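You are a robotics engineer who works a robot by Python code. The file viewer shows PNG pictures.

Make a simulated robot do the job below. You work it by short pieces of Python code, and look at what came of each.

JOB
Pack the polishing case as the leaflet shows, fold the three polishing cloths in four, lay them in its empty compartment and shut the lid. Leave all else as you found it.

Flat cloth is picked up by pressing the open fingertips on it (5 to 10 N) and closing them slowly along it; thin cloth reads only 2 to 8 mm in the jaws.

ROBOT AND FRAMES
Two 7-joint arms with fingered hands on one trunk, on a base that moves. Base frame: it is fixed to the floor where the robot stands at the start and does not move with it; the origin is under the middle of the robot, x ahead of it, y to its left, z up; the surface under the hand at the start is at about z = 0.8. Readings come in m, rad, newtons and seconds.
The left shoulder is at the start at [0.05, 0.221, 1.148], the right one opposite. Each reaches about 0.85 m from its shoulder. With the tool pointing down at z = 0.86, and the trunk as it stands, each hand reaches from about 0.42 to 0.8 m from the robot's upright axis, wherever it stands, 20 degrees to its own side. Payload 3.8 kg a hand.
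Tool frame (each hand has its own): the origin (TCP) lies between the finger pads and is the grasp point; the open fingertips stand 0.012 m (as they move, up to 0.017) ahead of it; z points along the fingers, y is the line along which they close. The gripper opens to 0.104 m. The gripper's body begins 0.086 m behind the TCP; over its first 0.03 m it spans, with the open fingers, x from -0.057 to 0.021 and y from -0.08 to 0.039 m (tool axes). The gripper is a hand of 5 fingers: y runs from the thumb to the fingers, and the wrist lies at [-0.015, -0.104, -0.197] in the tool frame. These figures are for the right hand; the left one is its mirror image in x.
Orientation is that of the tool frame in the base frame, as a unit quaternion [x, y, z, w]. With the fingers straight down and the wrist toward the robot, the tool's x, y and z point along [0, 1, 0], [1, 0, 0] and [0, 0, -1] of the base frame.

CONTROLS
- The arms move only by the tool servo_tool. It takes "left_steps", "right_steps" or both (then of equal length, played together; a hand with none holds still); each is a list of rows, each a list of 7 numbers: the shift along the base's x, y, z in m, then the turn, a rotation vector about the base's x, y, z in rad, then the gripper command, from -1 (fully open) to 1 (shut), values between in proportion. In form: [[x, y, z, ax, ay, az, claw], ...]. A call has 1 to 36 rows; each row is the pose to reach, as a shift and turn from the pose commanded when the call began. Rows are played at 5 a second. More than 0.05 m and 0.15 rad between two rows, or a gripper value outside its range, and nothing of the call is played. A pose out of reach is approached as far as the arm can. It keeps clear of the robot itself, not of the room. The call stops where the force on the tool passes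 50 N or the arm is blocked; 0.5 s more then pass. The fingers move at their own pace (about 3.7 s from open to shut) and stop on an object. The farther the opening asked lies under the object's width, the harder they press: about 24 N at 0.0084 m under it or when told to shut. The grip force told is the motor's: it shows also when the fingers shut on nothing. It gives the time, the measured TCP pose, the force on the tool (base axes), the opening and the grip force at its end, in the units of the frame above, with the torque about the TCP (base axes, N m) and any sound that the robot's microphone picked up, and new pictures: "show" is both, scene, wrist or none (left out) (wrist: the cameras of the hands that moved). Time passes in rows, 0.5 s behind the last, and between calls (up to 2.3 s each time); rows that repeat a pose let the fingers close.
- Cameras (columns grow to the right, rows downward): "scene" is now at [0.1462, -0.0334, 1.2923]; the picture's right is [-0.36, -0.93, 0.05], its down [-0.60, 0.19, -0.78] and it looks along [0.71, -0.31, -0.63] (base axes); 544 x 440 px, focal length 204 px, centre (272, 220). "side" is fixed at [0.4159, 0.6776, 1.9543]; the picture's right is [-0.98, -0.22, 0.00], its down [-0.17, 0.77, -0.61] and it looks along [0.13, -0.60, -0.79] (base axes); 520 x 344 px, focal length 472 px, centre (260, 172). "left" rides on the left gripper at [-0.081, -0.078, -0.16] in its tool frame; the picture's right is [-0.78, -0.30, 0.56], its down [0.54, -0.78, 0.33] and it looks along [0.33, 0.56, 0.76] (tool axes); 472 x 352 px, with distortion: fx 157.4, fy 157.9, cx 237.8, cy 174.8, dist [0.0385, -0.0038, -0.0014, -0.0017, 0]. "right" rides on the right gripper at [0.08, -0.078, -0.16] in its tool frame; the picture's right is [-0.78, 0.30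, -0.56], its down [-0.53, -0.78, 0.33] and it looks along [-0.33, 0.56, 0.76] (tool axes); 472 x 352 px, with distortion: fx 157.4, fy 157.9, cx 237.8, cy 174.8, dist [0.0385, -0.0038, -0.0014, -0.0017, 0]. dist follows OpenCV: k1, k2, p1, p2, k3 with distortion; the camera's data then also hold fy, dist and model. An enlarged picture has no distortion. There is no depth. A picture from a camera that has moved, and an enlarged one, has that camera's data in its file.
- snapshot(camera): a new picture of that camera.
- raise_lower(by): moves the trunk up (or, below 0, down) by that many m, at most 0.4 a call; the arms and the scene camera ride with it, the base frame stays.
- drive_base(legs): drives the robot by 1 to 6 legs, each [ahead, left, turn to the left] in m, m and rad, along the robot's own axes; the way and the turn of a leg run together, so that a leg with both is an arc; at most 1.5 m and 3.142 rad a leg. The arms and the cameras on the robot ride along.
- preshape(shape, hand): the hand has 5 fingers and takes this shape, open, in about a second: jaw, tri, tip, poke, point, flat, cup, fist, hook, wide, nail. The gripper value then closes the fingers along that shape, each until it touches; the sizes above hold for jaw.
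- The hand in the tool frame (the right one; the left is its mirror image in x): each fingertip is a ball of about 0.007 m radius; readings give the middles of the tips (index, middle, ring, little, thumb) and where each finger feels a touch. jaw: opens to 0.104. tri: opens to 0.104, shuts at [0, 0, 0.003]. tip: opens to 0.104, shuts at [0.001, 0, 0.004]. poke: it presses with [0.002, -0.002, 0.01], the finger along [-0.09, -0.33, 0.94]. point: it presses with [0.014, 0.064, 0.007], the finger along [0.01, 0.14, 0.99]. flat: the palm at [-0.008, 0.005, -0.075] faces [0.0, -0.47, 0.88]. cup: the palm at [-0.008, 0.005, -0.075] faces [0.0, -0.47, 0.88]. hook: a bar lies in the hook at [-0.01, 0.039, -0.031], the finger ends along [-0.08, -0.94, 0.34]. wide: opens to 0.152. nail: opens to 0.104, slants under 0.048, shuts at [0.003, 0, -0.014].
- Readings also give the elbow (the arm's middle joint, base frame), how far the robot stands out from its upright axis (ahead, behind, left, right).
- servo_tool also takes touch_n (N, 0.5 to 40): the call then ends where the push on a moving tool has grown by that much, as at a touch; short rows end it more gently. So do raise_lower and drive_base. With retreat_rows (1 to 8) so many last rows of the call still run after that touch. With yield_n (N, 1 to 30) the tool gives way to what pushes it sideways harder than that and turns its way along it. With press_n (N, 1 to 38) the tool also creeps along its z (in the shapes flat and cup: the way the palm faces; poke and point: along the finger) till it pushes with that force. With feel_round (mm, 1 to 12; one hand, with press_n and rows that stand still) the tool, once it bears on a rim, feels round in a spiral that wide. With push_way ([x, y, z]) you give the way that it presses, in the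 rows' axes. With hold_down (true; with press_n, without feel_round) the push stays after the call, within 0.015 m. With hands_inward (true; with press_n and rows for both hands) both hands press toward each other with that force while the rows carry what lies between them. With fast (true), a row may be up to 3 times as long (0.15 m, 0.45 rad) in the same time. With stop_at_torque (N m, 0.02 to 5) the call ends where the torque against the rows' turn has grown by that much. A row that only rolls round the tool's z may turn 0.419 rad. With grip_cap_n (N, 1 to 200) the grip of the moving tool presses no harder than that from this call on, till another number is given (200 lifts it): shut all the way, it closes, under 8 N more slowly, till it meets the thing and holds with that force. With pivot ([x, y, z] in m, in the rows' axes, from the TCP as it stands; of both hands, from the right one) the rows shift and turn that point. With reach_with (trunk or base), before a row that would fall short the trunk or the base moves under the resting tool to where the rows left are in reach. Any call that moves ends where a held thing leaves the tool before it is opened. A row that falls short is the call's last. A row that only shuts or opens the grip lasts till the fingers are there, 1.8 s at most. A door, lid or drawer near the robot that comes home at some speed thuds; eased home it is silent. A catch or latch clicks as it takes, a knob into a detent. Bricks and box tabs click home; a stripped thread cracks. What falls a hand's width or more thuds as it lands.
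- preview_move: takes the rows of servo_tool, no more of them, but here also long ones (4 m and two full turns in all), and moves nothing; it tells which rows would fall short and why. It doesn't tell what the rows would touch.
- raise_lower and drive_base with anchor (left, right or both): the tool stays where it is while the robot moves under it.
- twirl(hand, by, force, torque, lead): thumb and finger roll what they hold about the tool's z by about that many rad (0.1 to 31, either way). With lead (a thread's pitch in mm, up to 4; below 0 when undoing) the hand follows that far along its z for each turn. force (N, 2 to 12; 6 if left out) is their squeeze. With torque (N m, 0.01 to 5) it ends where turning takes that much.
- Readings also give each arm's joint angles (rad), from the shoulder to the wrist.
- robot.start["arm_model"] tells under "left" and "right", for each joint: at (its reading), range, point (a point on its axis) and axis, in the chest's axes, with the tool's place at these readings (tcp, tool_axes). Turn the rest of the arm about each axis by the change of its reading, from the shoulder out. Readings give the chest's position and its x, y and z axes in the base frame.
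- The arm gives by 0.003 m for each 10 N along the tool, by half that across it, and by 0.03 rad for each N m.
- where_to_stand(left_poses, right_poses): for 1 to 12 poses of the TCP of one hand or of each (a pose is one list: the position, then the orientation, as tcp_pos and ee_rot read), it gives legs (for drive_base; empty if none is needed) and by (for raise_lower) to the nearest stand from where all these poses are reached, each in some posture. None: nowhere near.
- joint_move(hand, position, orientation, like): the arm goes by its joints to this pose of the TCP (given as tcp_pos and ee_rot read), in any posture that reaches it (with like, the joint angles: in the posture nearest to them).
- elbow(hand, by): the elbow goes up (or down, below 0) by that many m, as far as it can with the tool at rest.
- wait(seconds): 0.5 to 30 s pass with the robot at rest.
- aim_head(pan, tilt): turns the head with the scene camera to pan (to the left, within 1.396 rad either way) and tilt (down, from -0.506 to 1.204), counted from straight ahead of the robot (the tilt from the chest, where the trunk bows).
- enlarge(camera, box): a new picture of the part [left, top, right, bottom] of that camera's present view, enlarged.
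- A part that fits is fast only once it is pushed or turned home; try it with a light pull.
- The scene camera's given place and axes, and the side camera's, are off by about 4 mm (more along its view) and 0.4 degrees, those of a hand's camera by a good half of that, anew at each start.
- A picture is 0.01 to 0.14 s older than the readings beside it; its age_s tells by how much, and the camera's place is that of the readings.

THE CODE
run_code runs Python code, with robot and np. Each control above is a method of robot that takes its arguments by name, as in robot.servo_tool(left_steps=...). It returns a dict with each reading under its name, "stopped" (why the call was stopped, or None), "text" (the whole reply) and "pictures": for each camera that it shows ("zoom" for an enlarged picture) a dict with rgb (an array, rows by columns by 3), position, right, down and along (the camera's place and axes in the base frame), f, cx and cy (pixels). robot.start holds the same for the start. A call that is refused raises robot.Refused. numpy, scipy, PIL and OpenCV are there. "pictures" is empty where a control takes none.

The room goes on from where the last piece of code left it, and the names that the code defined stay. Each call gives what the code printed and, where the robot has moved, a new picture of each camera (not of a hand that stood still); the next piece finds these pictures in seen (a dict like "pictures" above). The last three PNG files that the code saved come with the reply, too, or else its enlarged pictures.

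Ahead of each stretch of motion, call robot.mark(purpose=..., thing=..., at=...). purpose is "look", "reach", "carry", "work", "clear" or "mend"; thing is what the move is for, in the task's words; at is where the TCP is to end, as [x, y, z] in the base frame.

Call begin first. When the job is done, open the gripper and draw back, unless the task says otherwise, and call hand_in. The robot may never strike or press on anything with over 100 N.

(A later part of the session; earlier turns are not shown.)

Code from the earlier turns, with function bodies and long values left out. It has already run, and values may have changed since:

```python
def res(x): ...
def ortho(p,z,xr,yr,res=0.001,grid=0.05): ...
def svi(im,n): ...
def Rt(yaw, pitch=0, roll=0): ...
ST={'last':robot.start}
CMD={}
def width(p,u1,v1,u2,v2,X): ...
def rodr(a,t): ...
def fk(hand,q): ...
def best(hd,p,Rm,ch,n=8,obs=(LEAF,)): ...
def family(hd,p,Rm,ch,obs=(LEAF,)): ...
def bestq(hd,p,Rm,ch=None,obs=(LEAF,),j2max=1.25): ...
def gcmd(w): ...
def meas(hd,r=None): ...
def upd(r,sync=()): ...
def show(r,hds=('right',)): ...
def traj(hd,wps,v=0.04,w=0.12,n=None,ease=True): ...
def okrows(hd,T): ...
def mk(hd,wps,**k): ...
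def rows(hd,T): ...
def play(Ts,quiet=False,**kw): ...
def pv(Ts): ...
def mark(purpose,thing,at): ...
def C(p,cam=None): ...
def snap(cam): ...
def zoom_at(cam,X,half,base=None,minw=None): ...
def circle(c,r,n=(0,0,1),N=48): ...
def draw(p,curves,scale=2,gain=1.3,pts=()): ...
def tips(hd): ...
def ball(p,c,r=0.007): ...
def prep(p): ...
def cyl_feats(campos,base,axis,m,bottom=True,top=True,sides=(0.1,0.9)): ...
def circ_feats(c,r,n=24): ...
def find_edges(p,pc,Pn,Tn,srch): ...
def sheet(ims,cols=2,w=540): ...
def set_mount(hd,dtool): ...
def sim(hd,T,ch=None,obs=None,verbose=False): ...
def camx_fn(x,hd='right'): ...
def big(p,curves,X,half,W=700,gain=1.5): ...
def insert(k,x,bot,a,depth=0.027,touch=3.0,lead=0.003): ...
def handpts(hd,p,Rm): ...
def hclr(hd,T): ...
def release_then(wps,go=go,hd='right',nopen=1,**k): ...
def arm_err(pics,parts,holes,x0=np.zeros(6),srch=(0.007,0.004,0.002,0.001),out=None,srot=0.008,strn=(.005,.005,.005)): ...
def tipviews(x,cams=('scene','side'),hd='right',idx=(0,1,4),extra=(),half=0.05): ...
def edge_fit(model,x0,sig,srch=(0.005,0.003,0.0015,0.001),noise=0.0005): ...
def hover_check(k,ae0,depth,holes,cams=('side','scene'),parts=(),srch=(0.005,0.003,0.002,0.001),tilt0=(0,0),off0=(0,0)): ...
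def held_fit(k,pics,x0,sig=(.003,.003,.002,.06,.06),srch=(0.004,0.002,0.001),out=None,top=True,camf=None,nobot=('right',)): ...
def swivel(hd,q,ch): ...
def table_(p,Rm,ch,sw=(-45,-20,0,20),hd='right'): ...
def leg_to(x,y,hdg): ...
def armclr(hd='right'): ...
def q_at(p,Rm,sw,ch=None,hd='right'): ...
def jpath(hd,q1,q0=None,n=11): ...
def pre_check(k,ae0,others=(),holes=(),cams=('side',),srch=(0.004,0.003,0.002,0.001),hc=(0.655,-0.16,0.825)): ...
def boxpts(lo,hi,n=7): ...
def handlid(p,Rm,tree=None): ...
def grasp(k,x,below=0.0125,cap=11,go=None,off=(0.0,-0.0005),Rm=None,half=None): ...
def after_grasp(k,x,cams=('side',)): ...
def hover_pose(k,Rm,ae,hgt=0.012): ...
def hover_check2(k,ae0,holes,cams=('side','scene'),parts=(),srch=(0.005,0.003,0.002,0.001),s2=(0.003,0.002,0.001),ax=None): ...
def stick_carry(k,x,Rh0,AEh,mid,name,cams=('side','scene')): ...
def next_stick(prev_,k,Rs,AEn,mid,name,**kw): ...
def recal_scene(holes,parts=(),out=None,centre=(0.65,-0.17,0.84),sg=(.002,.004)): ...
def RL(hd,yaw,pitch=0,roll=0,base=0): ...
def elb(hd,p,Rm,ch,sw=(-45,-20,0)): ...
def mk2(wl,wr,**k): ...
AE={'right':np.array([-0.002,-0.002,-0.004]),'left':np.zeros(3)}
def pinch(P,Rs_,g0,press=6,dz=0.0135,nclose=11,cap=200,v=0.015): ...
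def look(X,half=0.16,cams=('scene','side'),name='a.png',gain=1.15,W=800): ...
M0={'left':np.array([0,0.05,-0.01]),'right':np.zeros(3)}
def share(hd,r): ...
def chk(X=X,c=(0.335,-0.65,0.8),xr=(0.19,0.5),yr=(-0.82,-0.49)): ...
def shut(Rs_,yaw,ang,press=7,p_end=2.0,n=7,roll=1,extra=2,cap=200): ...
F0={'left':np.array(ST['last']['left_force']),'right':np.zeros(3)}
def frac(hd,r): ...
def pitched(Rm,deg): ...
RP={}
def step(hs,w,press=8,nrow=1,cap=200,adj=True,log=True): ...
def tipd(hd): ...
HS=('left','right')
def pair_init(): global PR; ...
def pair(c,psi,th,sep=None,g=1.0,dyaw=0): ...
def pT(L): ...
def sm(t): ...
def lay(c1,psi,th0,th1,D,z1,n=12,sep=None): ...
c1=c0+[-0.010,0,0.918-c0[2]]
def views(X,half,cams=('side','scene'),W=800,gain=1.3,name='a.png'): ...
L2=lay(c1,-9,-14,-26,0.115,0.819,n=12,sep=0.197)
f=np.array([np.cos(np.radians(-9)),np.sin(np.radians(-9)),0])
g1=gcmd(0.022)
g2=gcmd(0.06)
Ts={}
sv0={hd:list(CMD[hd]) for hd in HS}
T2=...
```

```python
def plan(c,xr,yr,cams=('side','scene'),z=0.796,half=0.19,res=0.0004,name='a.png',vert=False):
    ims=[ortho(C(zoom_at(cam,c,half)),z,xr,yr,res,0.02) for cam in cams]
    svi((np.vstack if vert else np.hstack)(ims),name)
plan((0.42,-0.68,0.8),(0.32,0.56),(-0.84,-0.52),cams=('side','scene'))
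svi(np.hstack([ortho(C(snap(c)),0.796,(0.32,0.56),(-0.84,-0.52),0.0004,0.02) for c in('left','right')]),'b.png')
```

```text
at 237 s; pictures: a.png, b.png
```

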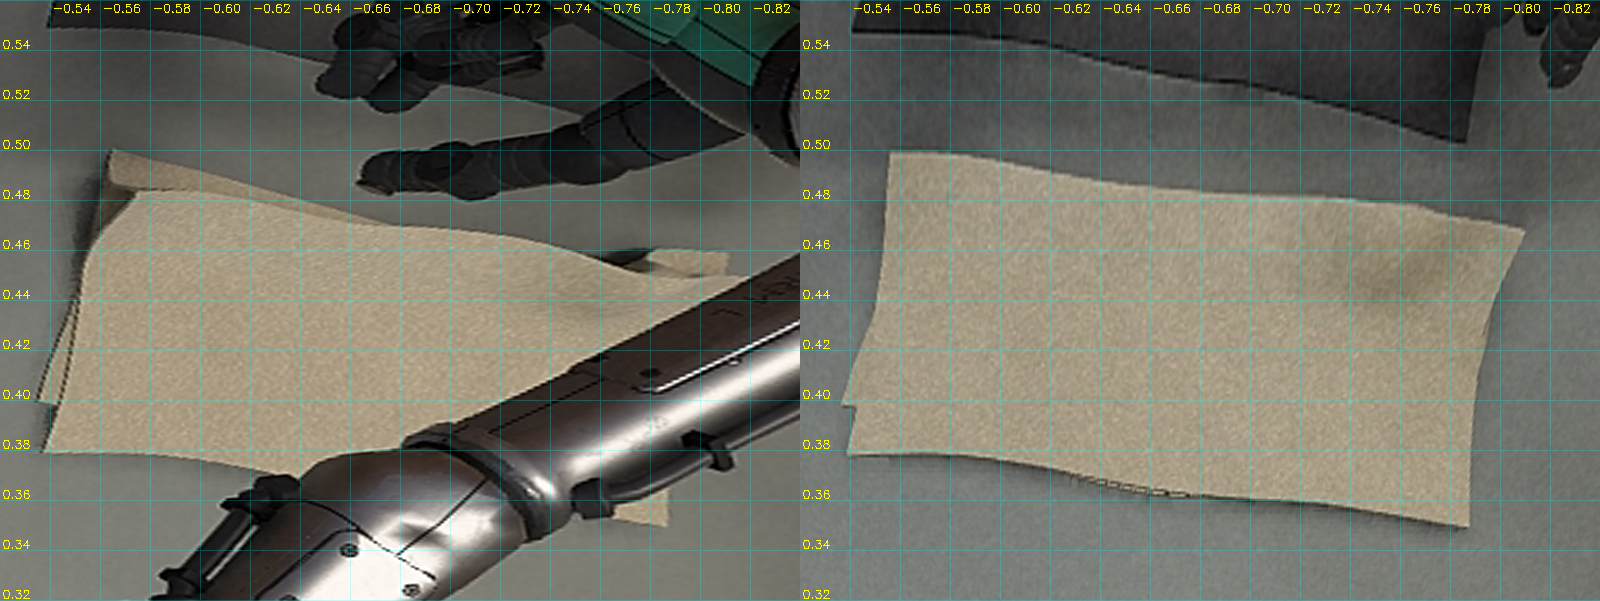

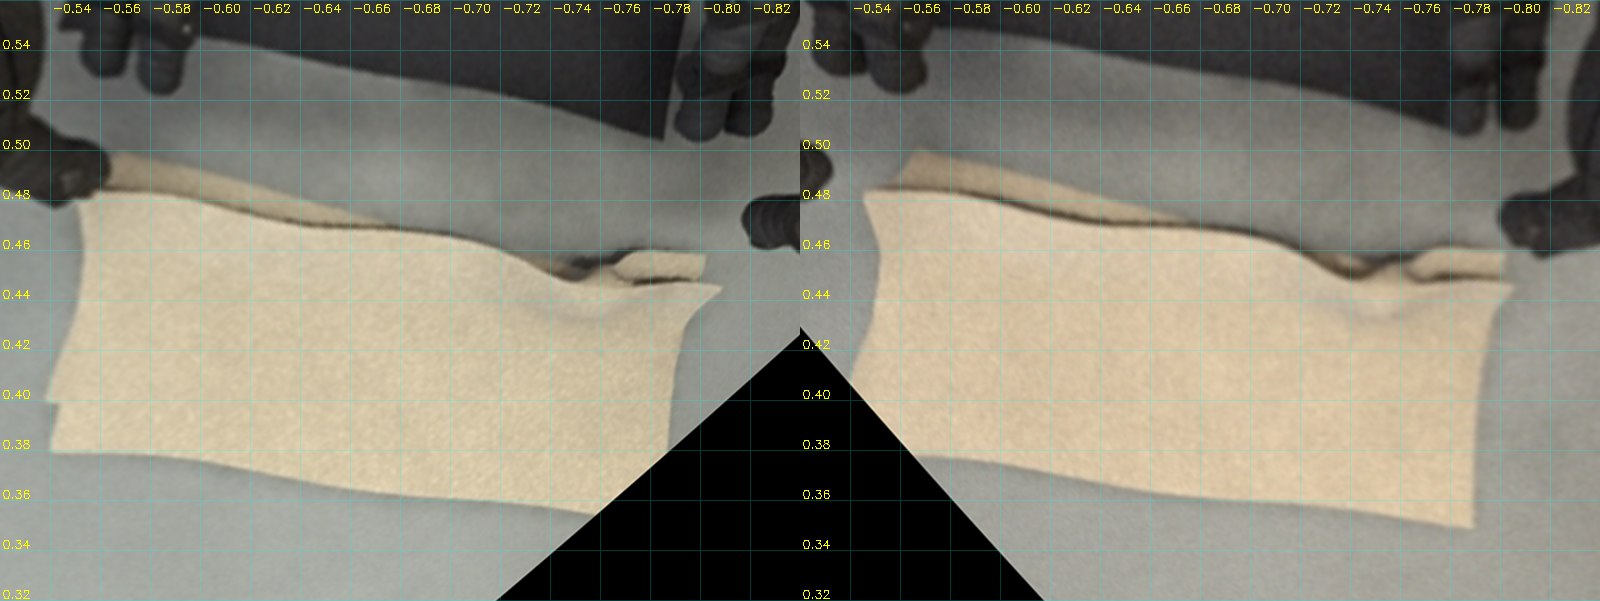

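```python
g2=gcmd(0.036)
Ts=mk2([(np.array([0.46,-0.64,0.875]),Rt(-60,-8),g2),(np.array([0.4225,-0.6765,0.828]),Rt(-98.5,0),g2)],[(np.array([0.56,-0.79,0.875]),Rt(4,-10,3),g2),(np.array([0.631,-0.79,0.86]),Rt(-2,0),g2)])
print(len(Ts['left']),pv(Ts))
mark('reach','cream polishing cloth',Ts['left'][-1][0])
r=play(Ts); print(armclr('right'),armclr('left')); print(r['left_force'],r['left_moment'],r['left_fingertips'])
tipviews(AE['left'],hd='left')
```

```text
16 every row is in reach
t 240.9 stopped: None
  left [ 0.4225 -0.6765  0.8281] ypr [-98.5  -0.4  -0.2] F [0.3, -0.4, 0.0] w 0.0354 gf 0.0 q [1.39, 0.37, -1.07, 1.46, 1.54, -1.33, -0.7] elb [0.262, -0.3159, 0.954]
  right [ 0.6317 -0.7902  0.858 ] ypr [-1.9  0.4 -0.1] F [-0.2, 0.2, -0.3] w 0.0362 gf 0.1 q [1.69, 0.41, -1.33, 1.01, 1.03, -1.12, 0.58] elb [0.225, -0.929, 1.0309]
  | left joints allow a turn about the tool's z of: [1.396, -3.665]
  | right joints allow a turn about the tool's z of: [0.873, -0.873]
swivel -13 leaf 0.605 lid 0.294 swivel -29 leaf 0.201 lid 0.283
[0.3, -0.4, 0.0] [0.06, 0.04, -0.02] [[-0.0087, 0.0245, 0.0046], [0.0096, 0.0246, 0.0036], [0.0257, -0.0071, -0.0557], [0.0372, -0.0089, -0.0624], [0.0005, -0.0266, 0.004]]
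at 241 s; pictures: scene, right, left, side, 693_zoom.png, 695_zoom.png
```

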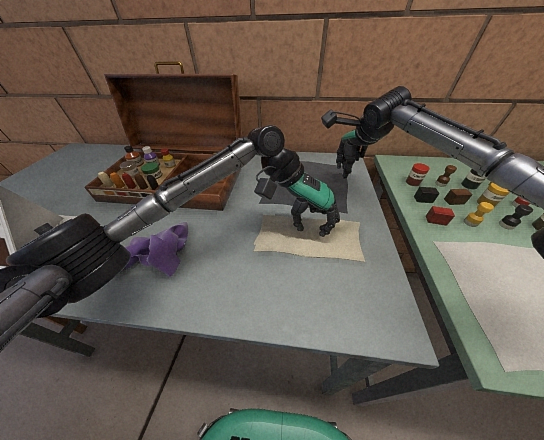

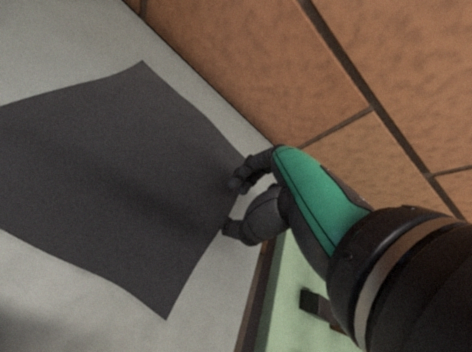

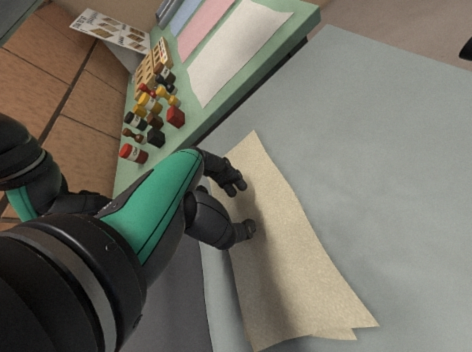

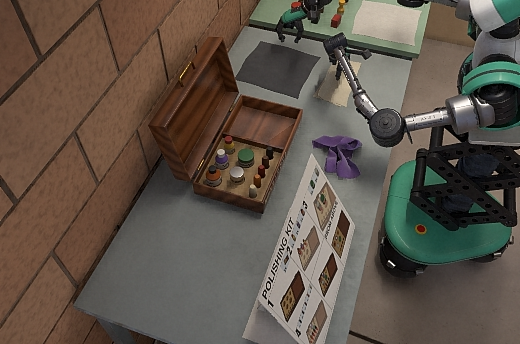

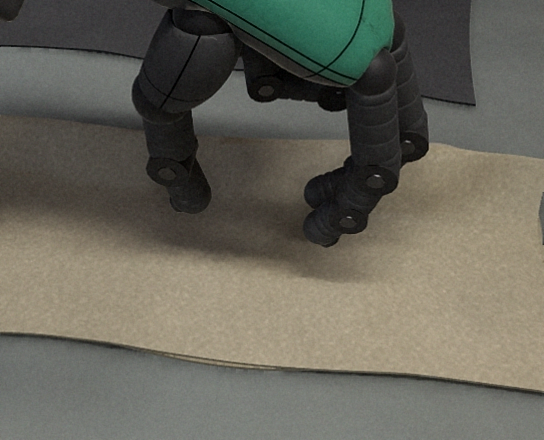

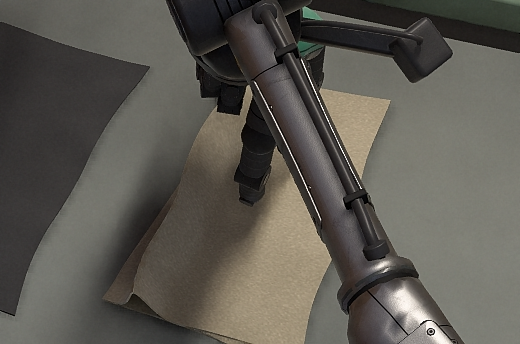

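```python
svi(tipviews(AE['left'],hd='left'),'a.png'); print(tips('left')[[0,1,4]]+AE['left'])
```

```text
[[ 0.4098 -0.698   0.8207]
 [ 0.4278 -0.7008  0.8216]
 [ 0.4264 -0.6488  0.8209]]
at 241 s; pictures: a.png
```

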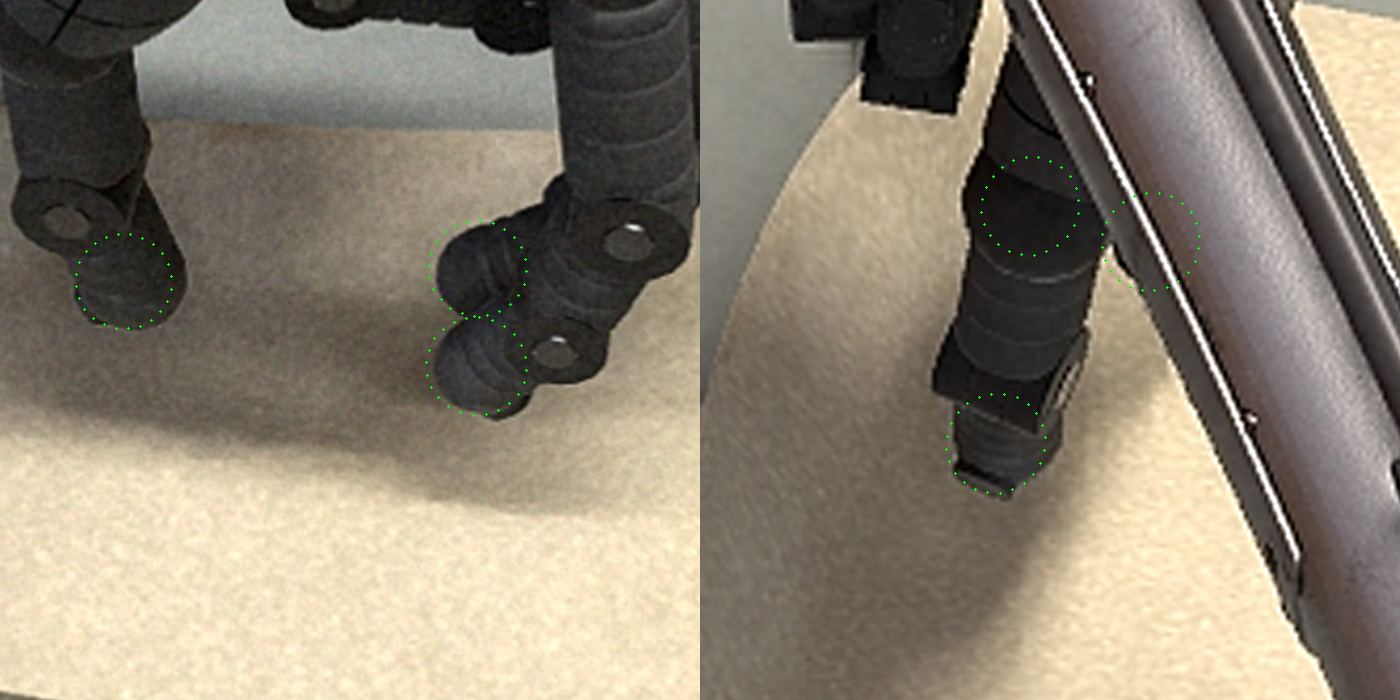

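```python
M0['left']=np.array(ST['last']['left_moment']); F0['left']=np.array(ST['last']['left_force'])
RP['left']=Rt(-98.5,-0.3); g2=gcmd(0.036)
r=play({'left':[(np.array([0.4225,-0.6765,z]),RP['left'],g2) for z in(0.821,0.816,0.813)]},quiet=True); print(r['left_force'],r['left_grip_width'])
r=step(['left'],0.036,nrow=3)
views((0.42,-0.675,0.805),0.06,('scene','left'))
```

```text
[0.5, -0.2, 0.2] 0.0354
left w 0.0365 on fingers 0.83 Fz 8.3 z 0.8080 pitch -0.30 tips y [ 0.0236  0.0246 -0.0266] z [0.0044 0.0036 0.004 ] gf 0.1 None
at 243 s; pictures: scene, left, side, a.png
```

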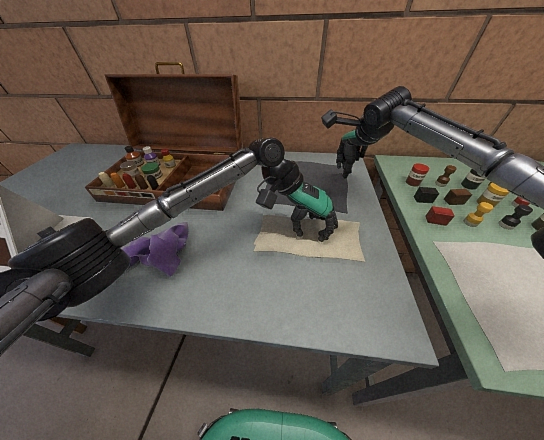

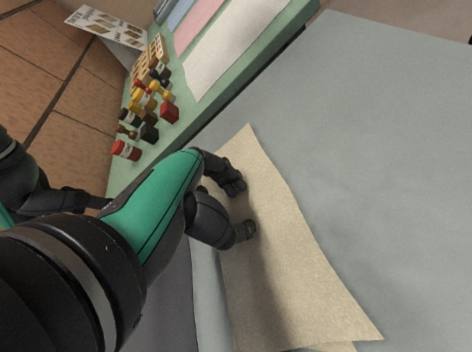

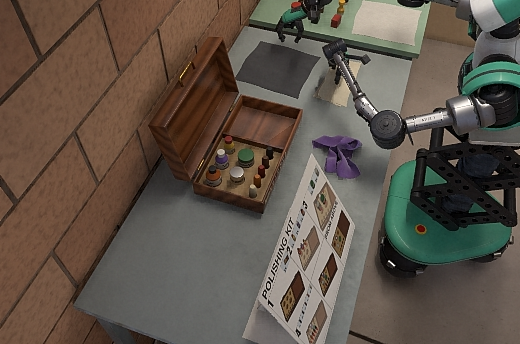

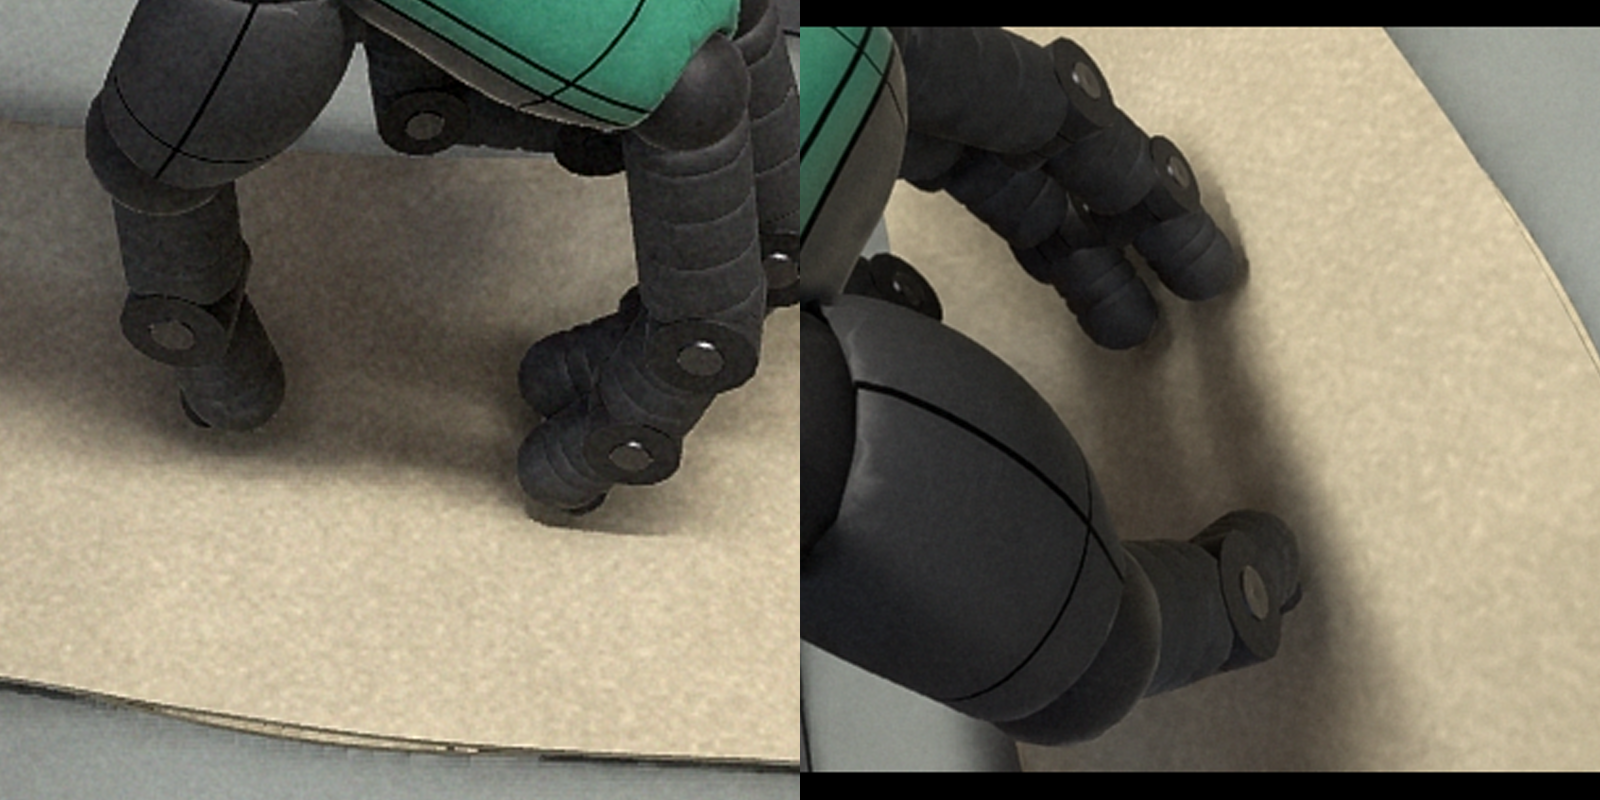

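```python
r=step(['left'],0.028)
if r['left_grip_width']>0.02: r=step(['left'],0.02)
views((0.42,-0.675,0.805),0.07,('scene','left'))
plan((0.42,-0.68,0.8),(0.32,0.56),(-0.84,-0.52),name='b.png')
```

```text
left w 0.0243 on fingers 2.01 Fz 4.7 z 0.8059 pitch 0.13 tips y [ 0.0131  0.0118 -0.0012] z [ 0.0011  0.0004 -0.0041] gf 11.8 None
left w 0.0178 on fingers 0.59 Fz 9.1 z 0.8078 pitch 0.78 tips y [ 0.0135  0.0156 -0.0155] z [0.0029 0.004  0.003 ] gf 0.1 None
at 245 s; pictures: scene, left, side, a.png, b.png
```

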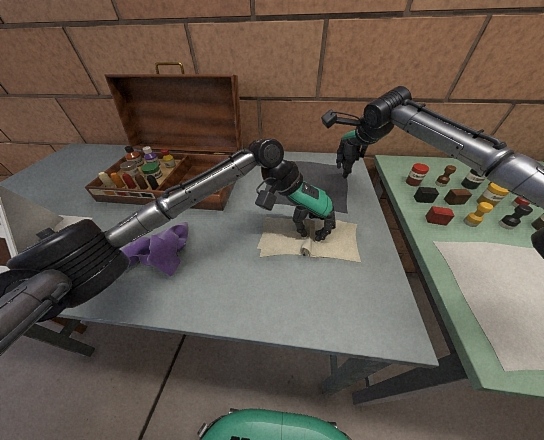

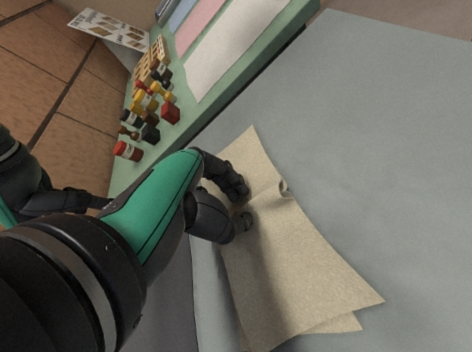

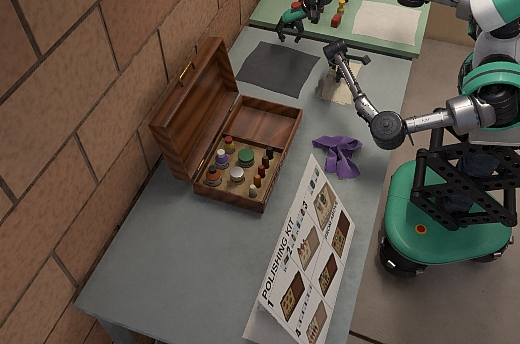

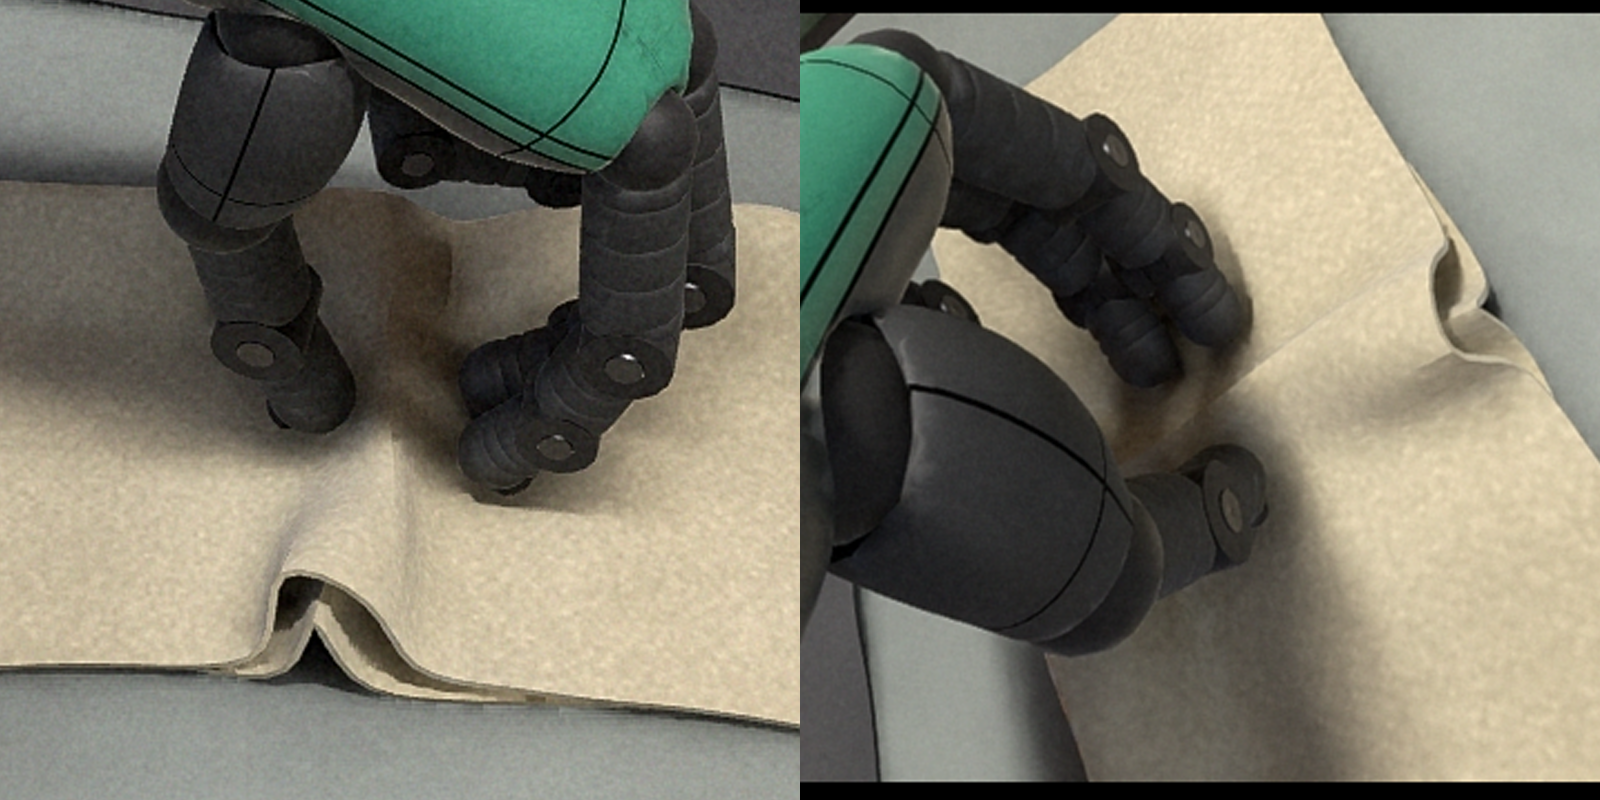

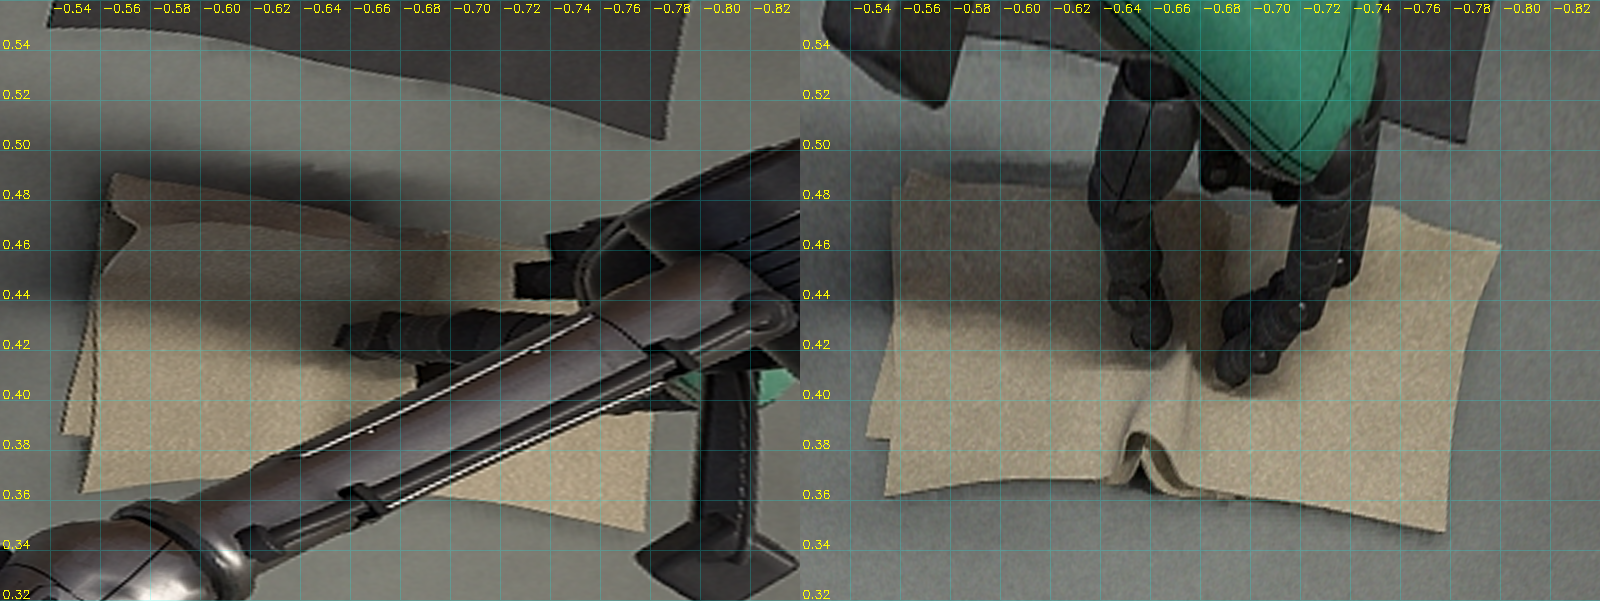

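```python
RP['left']=Rt(-98.5,0.6)
r=step(['left'],0,nrow=2); print(tipd('left'))
views((0.42,-0.675,0.805),0.07,('scene','left'))
plan((0.42,-0.68,0.8),(0.32,0.56),(-0.84,-0.52),name='b.png')
```

```text
left w 0.0016 on fingers 0.65 Fz 9.6 z 0.8088 pitch 0.60 tips y [ 0.0096  0.0064 -0.0106] z [0.0039 0.0055 0.0035] gf 0.0 None
[0.0223 0.0192]
at 247 s; pictures: scene, left, side, a.png, b.png
```

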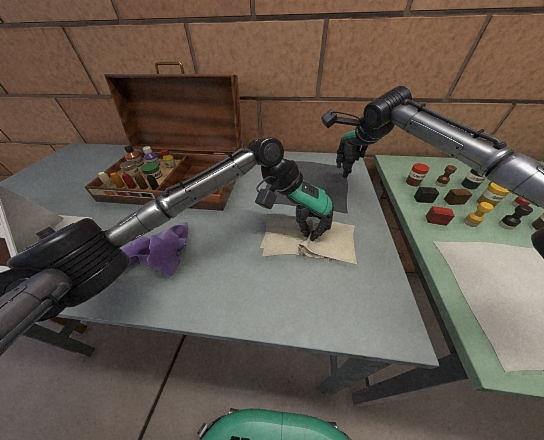

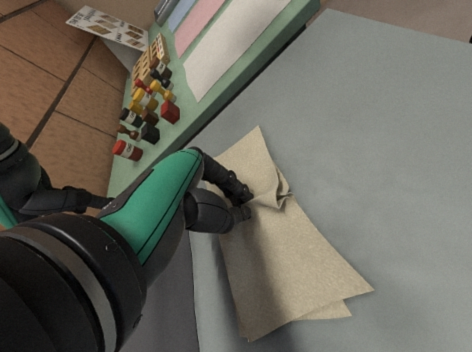

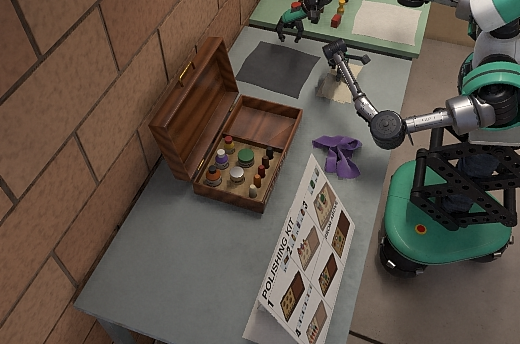

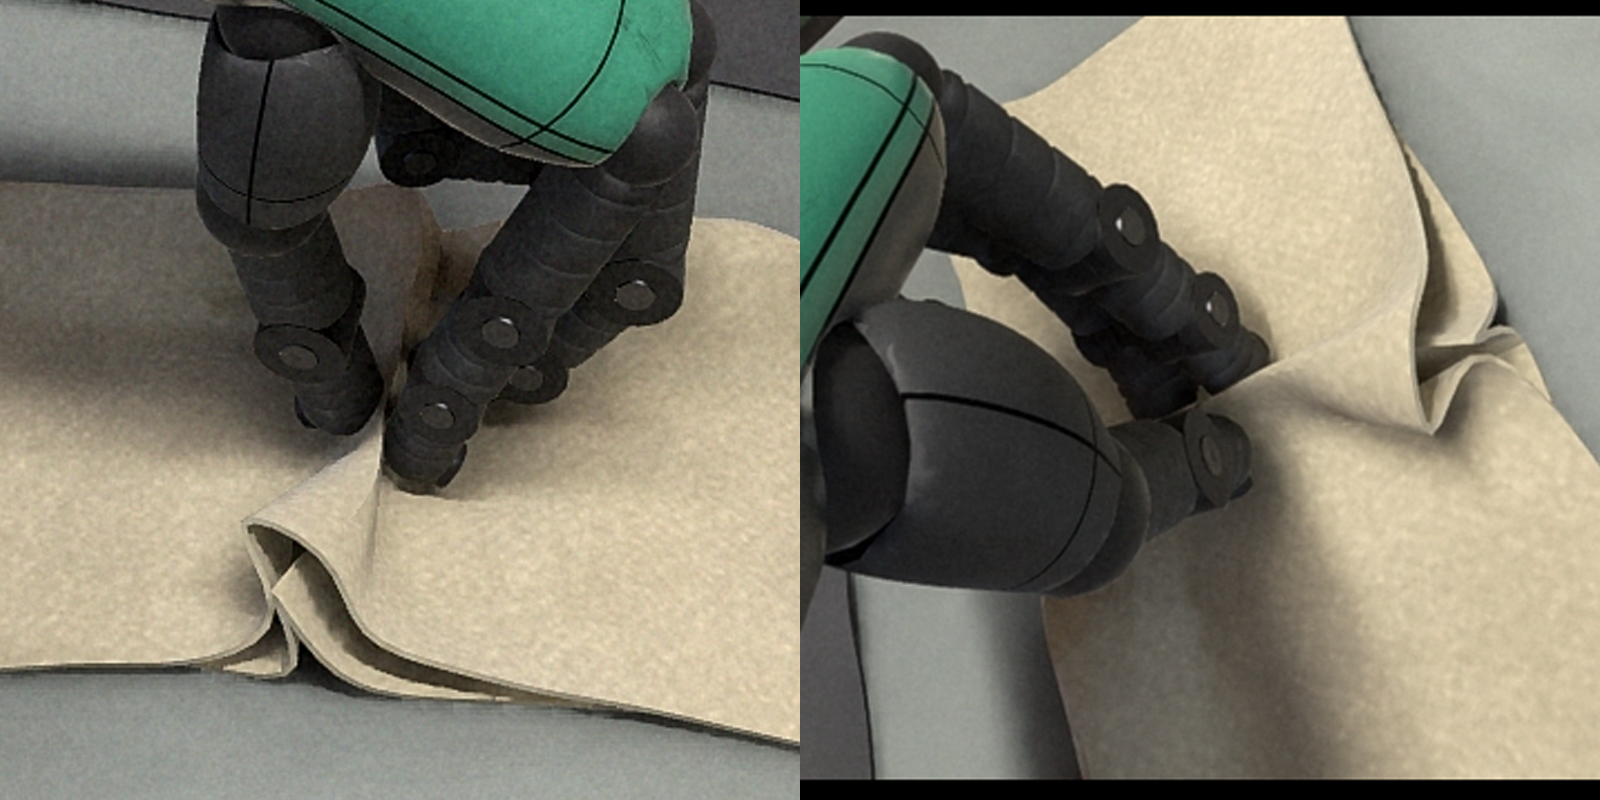

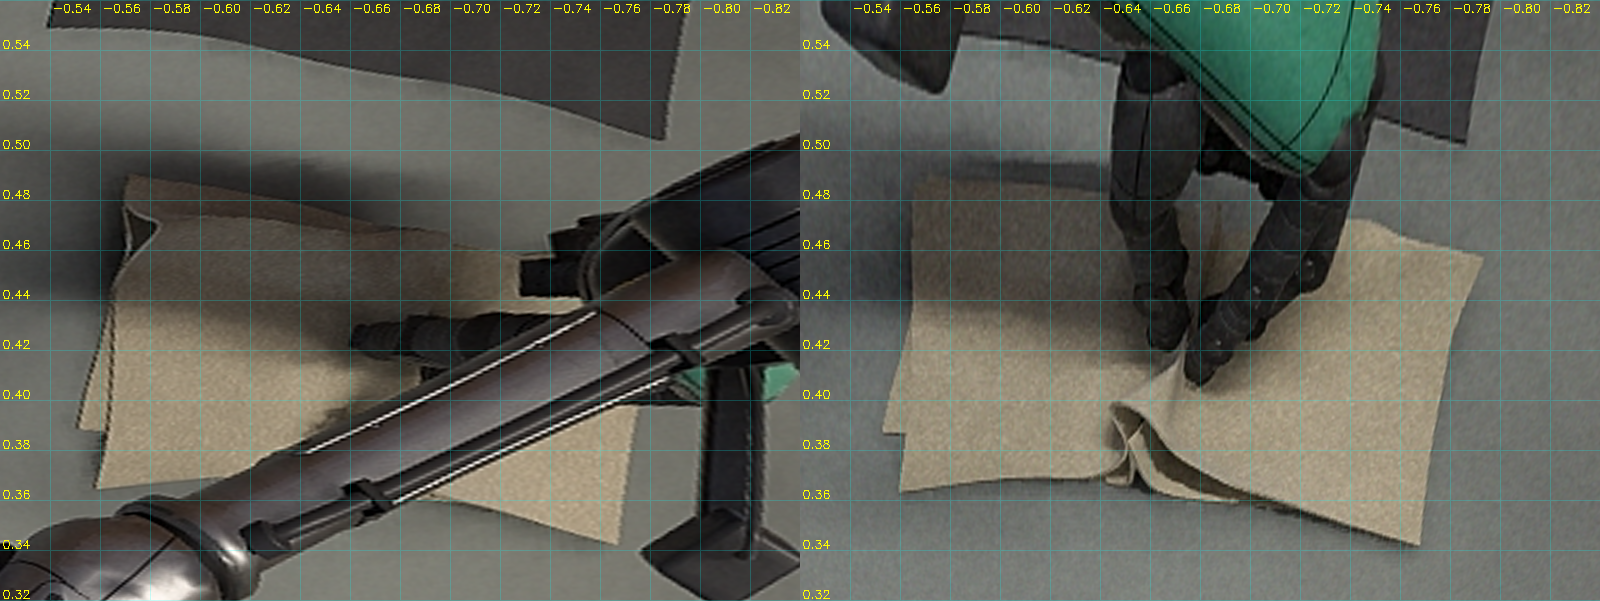

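```python
mark('work','fold the cream polishing cloth',(0.4225,-0.6765,0.93))
p,Rm=CMD['left'][0],CMD['left'][1]
r=play({'left':[(p,Rm,1.0)]*2+[(p+[0,0,h],Rm,1.0) for h in(0.004,0.012,0.024)]}); print(tipd('left'))
if not r['stopped'] and r['left_grip_force']>10 and r['left_grip_width']>0.001:
    r=play({'left':[(p+[0,0,h],Rm,1.0) for h in(0.042,0.064,0.086,0.106,0.12,0.126)]}); print(tipd('left'))
views((0.42,-0.675,0.87),0.1,('scene','side')); views((0.42,-0.675,0.87),0.08,('left','right'),name='b.png')
```

```text
t 248.5 stopped: None
  left [ 0.4225 -0.6768  0.8286] ypr [-98.4  -0.4  -0.1] F [0.3, -0.3, -0.2] w 0.0 gf 24.2 q [1.39, 0.38, -1.08, 1.47, 1.54, -1.32, -0.7] elb [0.2632, -0.3149, 0.9559]
  | left joints allow a turn about the tool's z of: [1.396, -3.665]
[0.0166 0.0175]
at 249 s; pictures: scene, left, side, a.png, b.png
```

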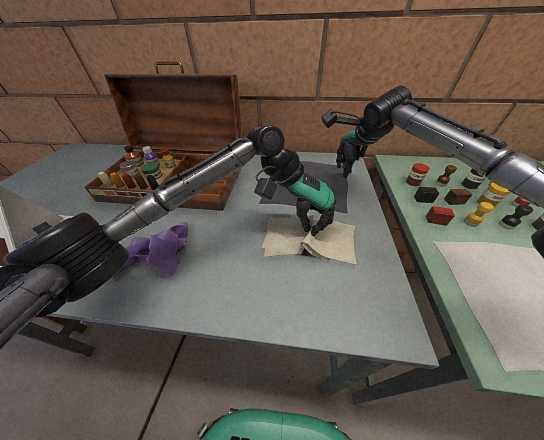

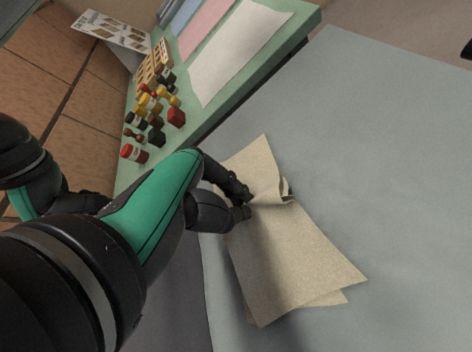

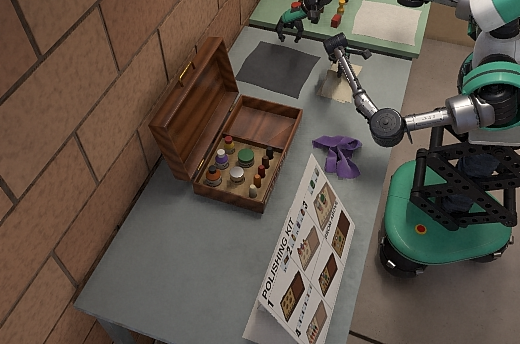

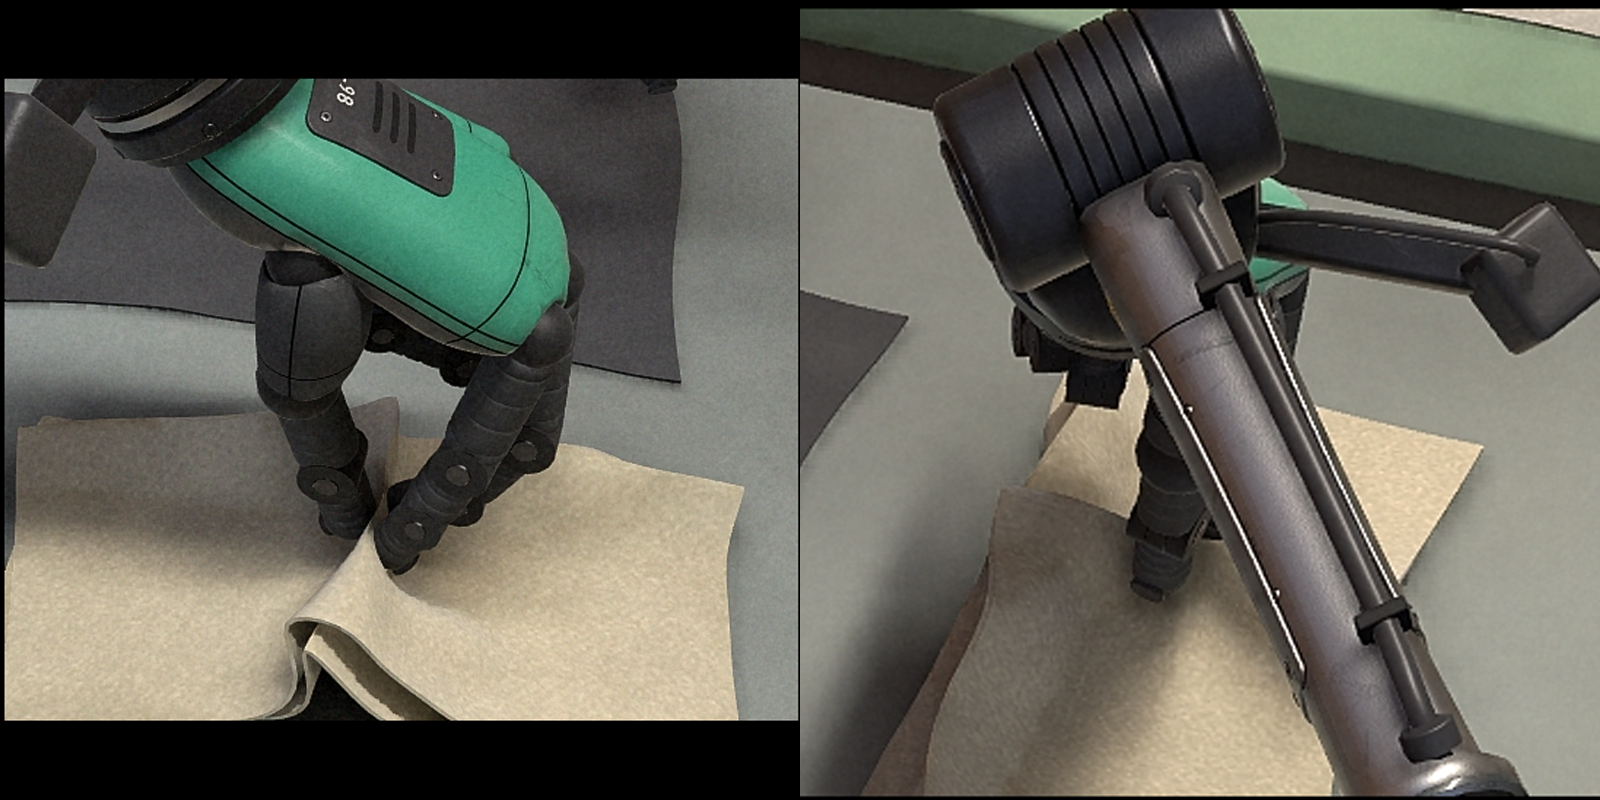

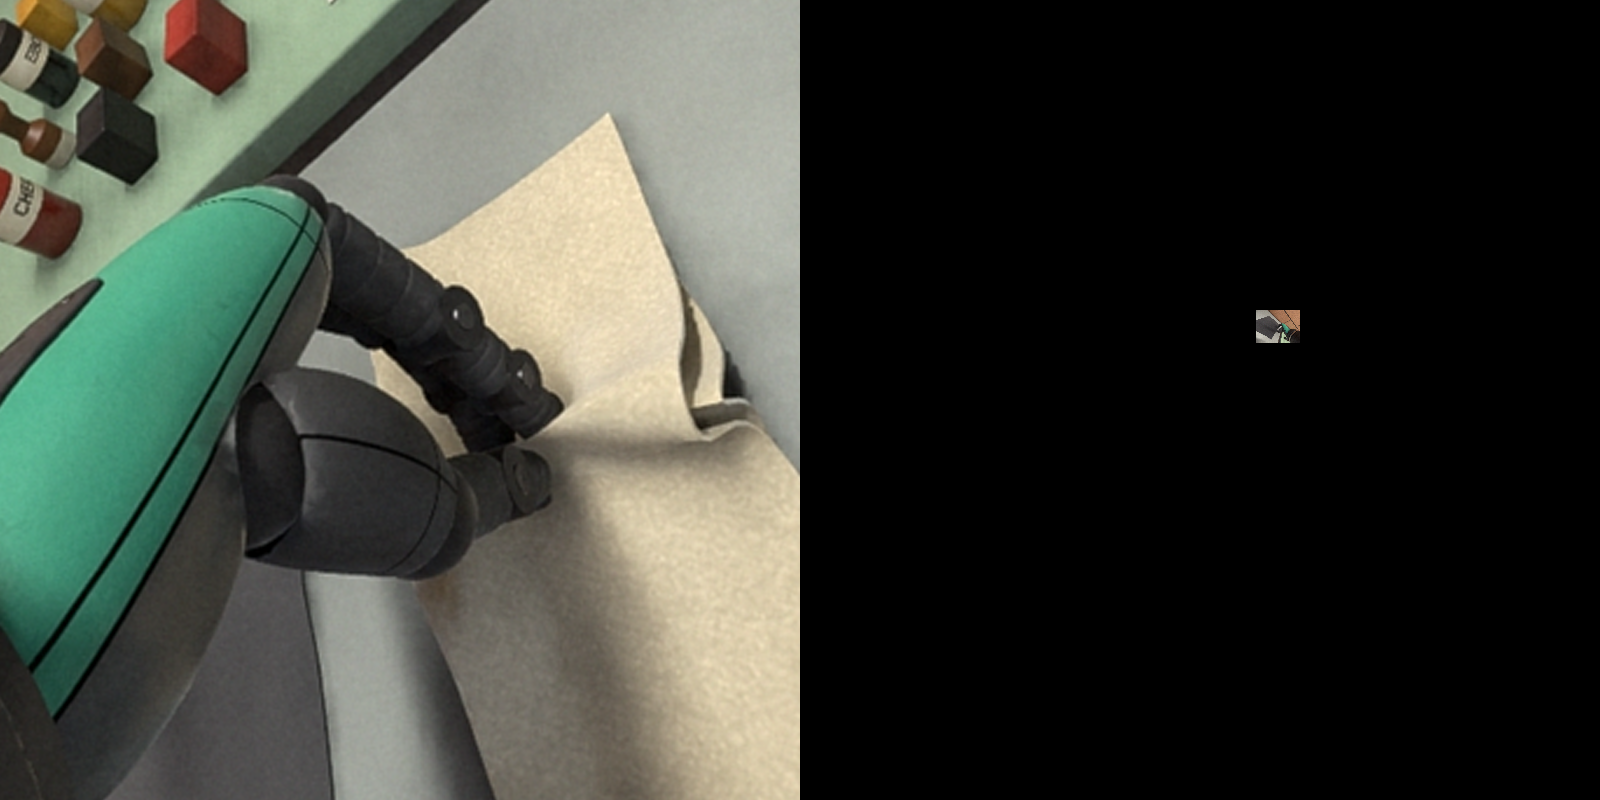

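```python
r=play({'left':[(p+[0,0,h],Rm,1.0) for h in(0.036,0.052,0.070,0.088,0.104,0.118,0.128,0.132)]}); print(tipd('left'))
views((0.42,-0.675,0.87),0.1,('scene','side')); views((0.42,-0.675,0.88),0.08,('left',),name='b.png')
```

```text
t 250.7 stopped: None
  left [ 0.4223 -0.6773  0.941 ] ypr [-98.4  -0.4  -0.2] F [0.2, -0.2, -0.2] w 0.0 gf 23.8 q [1.59, 0.34, -1.01, 1.44, 1.64, -1.47, -0.59] elb [0.2799, -0.3258, 1.0082]
  | left joints allow a turn about the tool's z of: [1.047, -3.491]
[0.0166 0.0175]
at 253 s; pictures: scene, left, side, a.png, b.png
```

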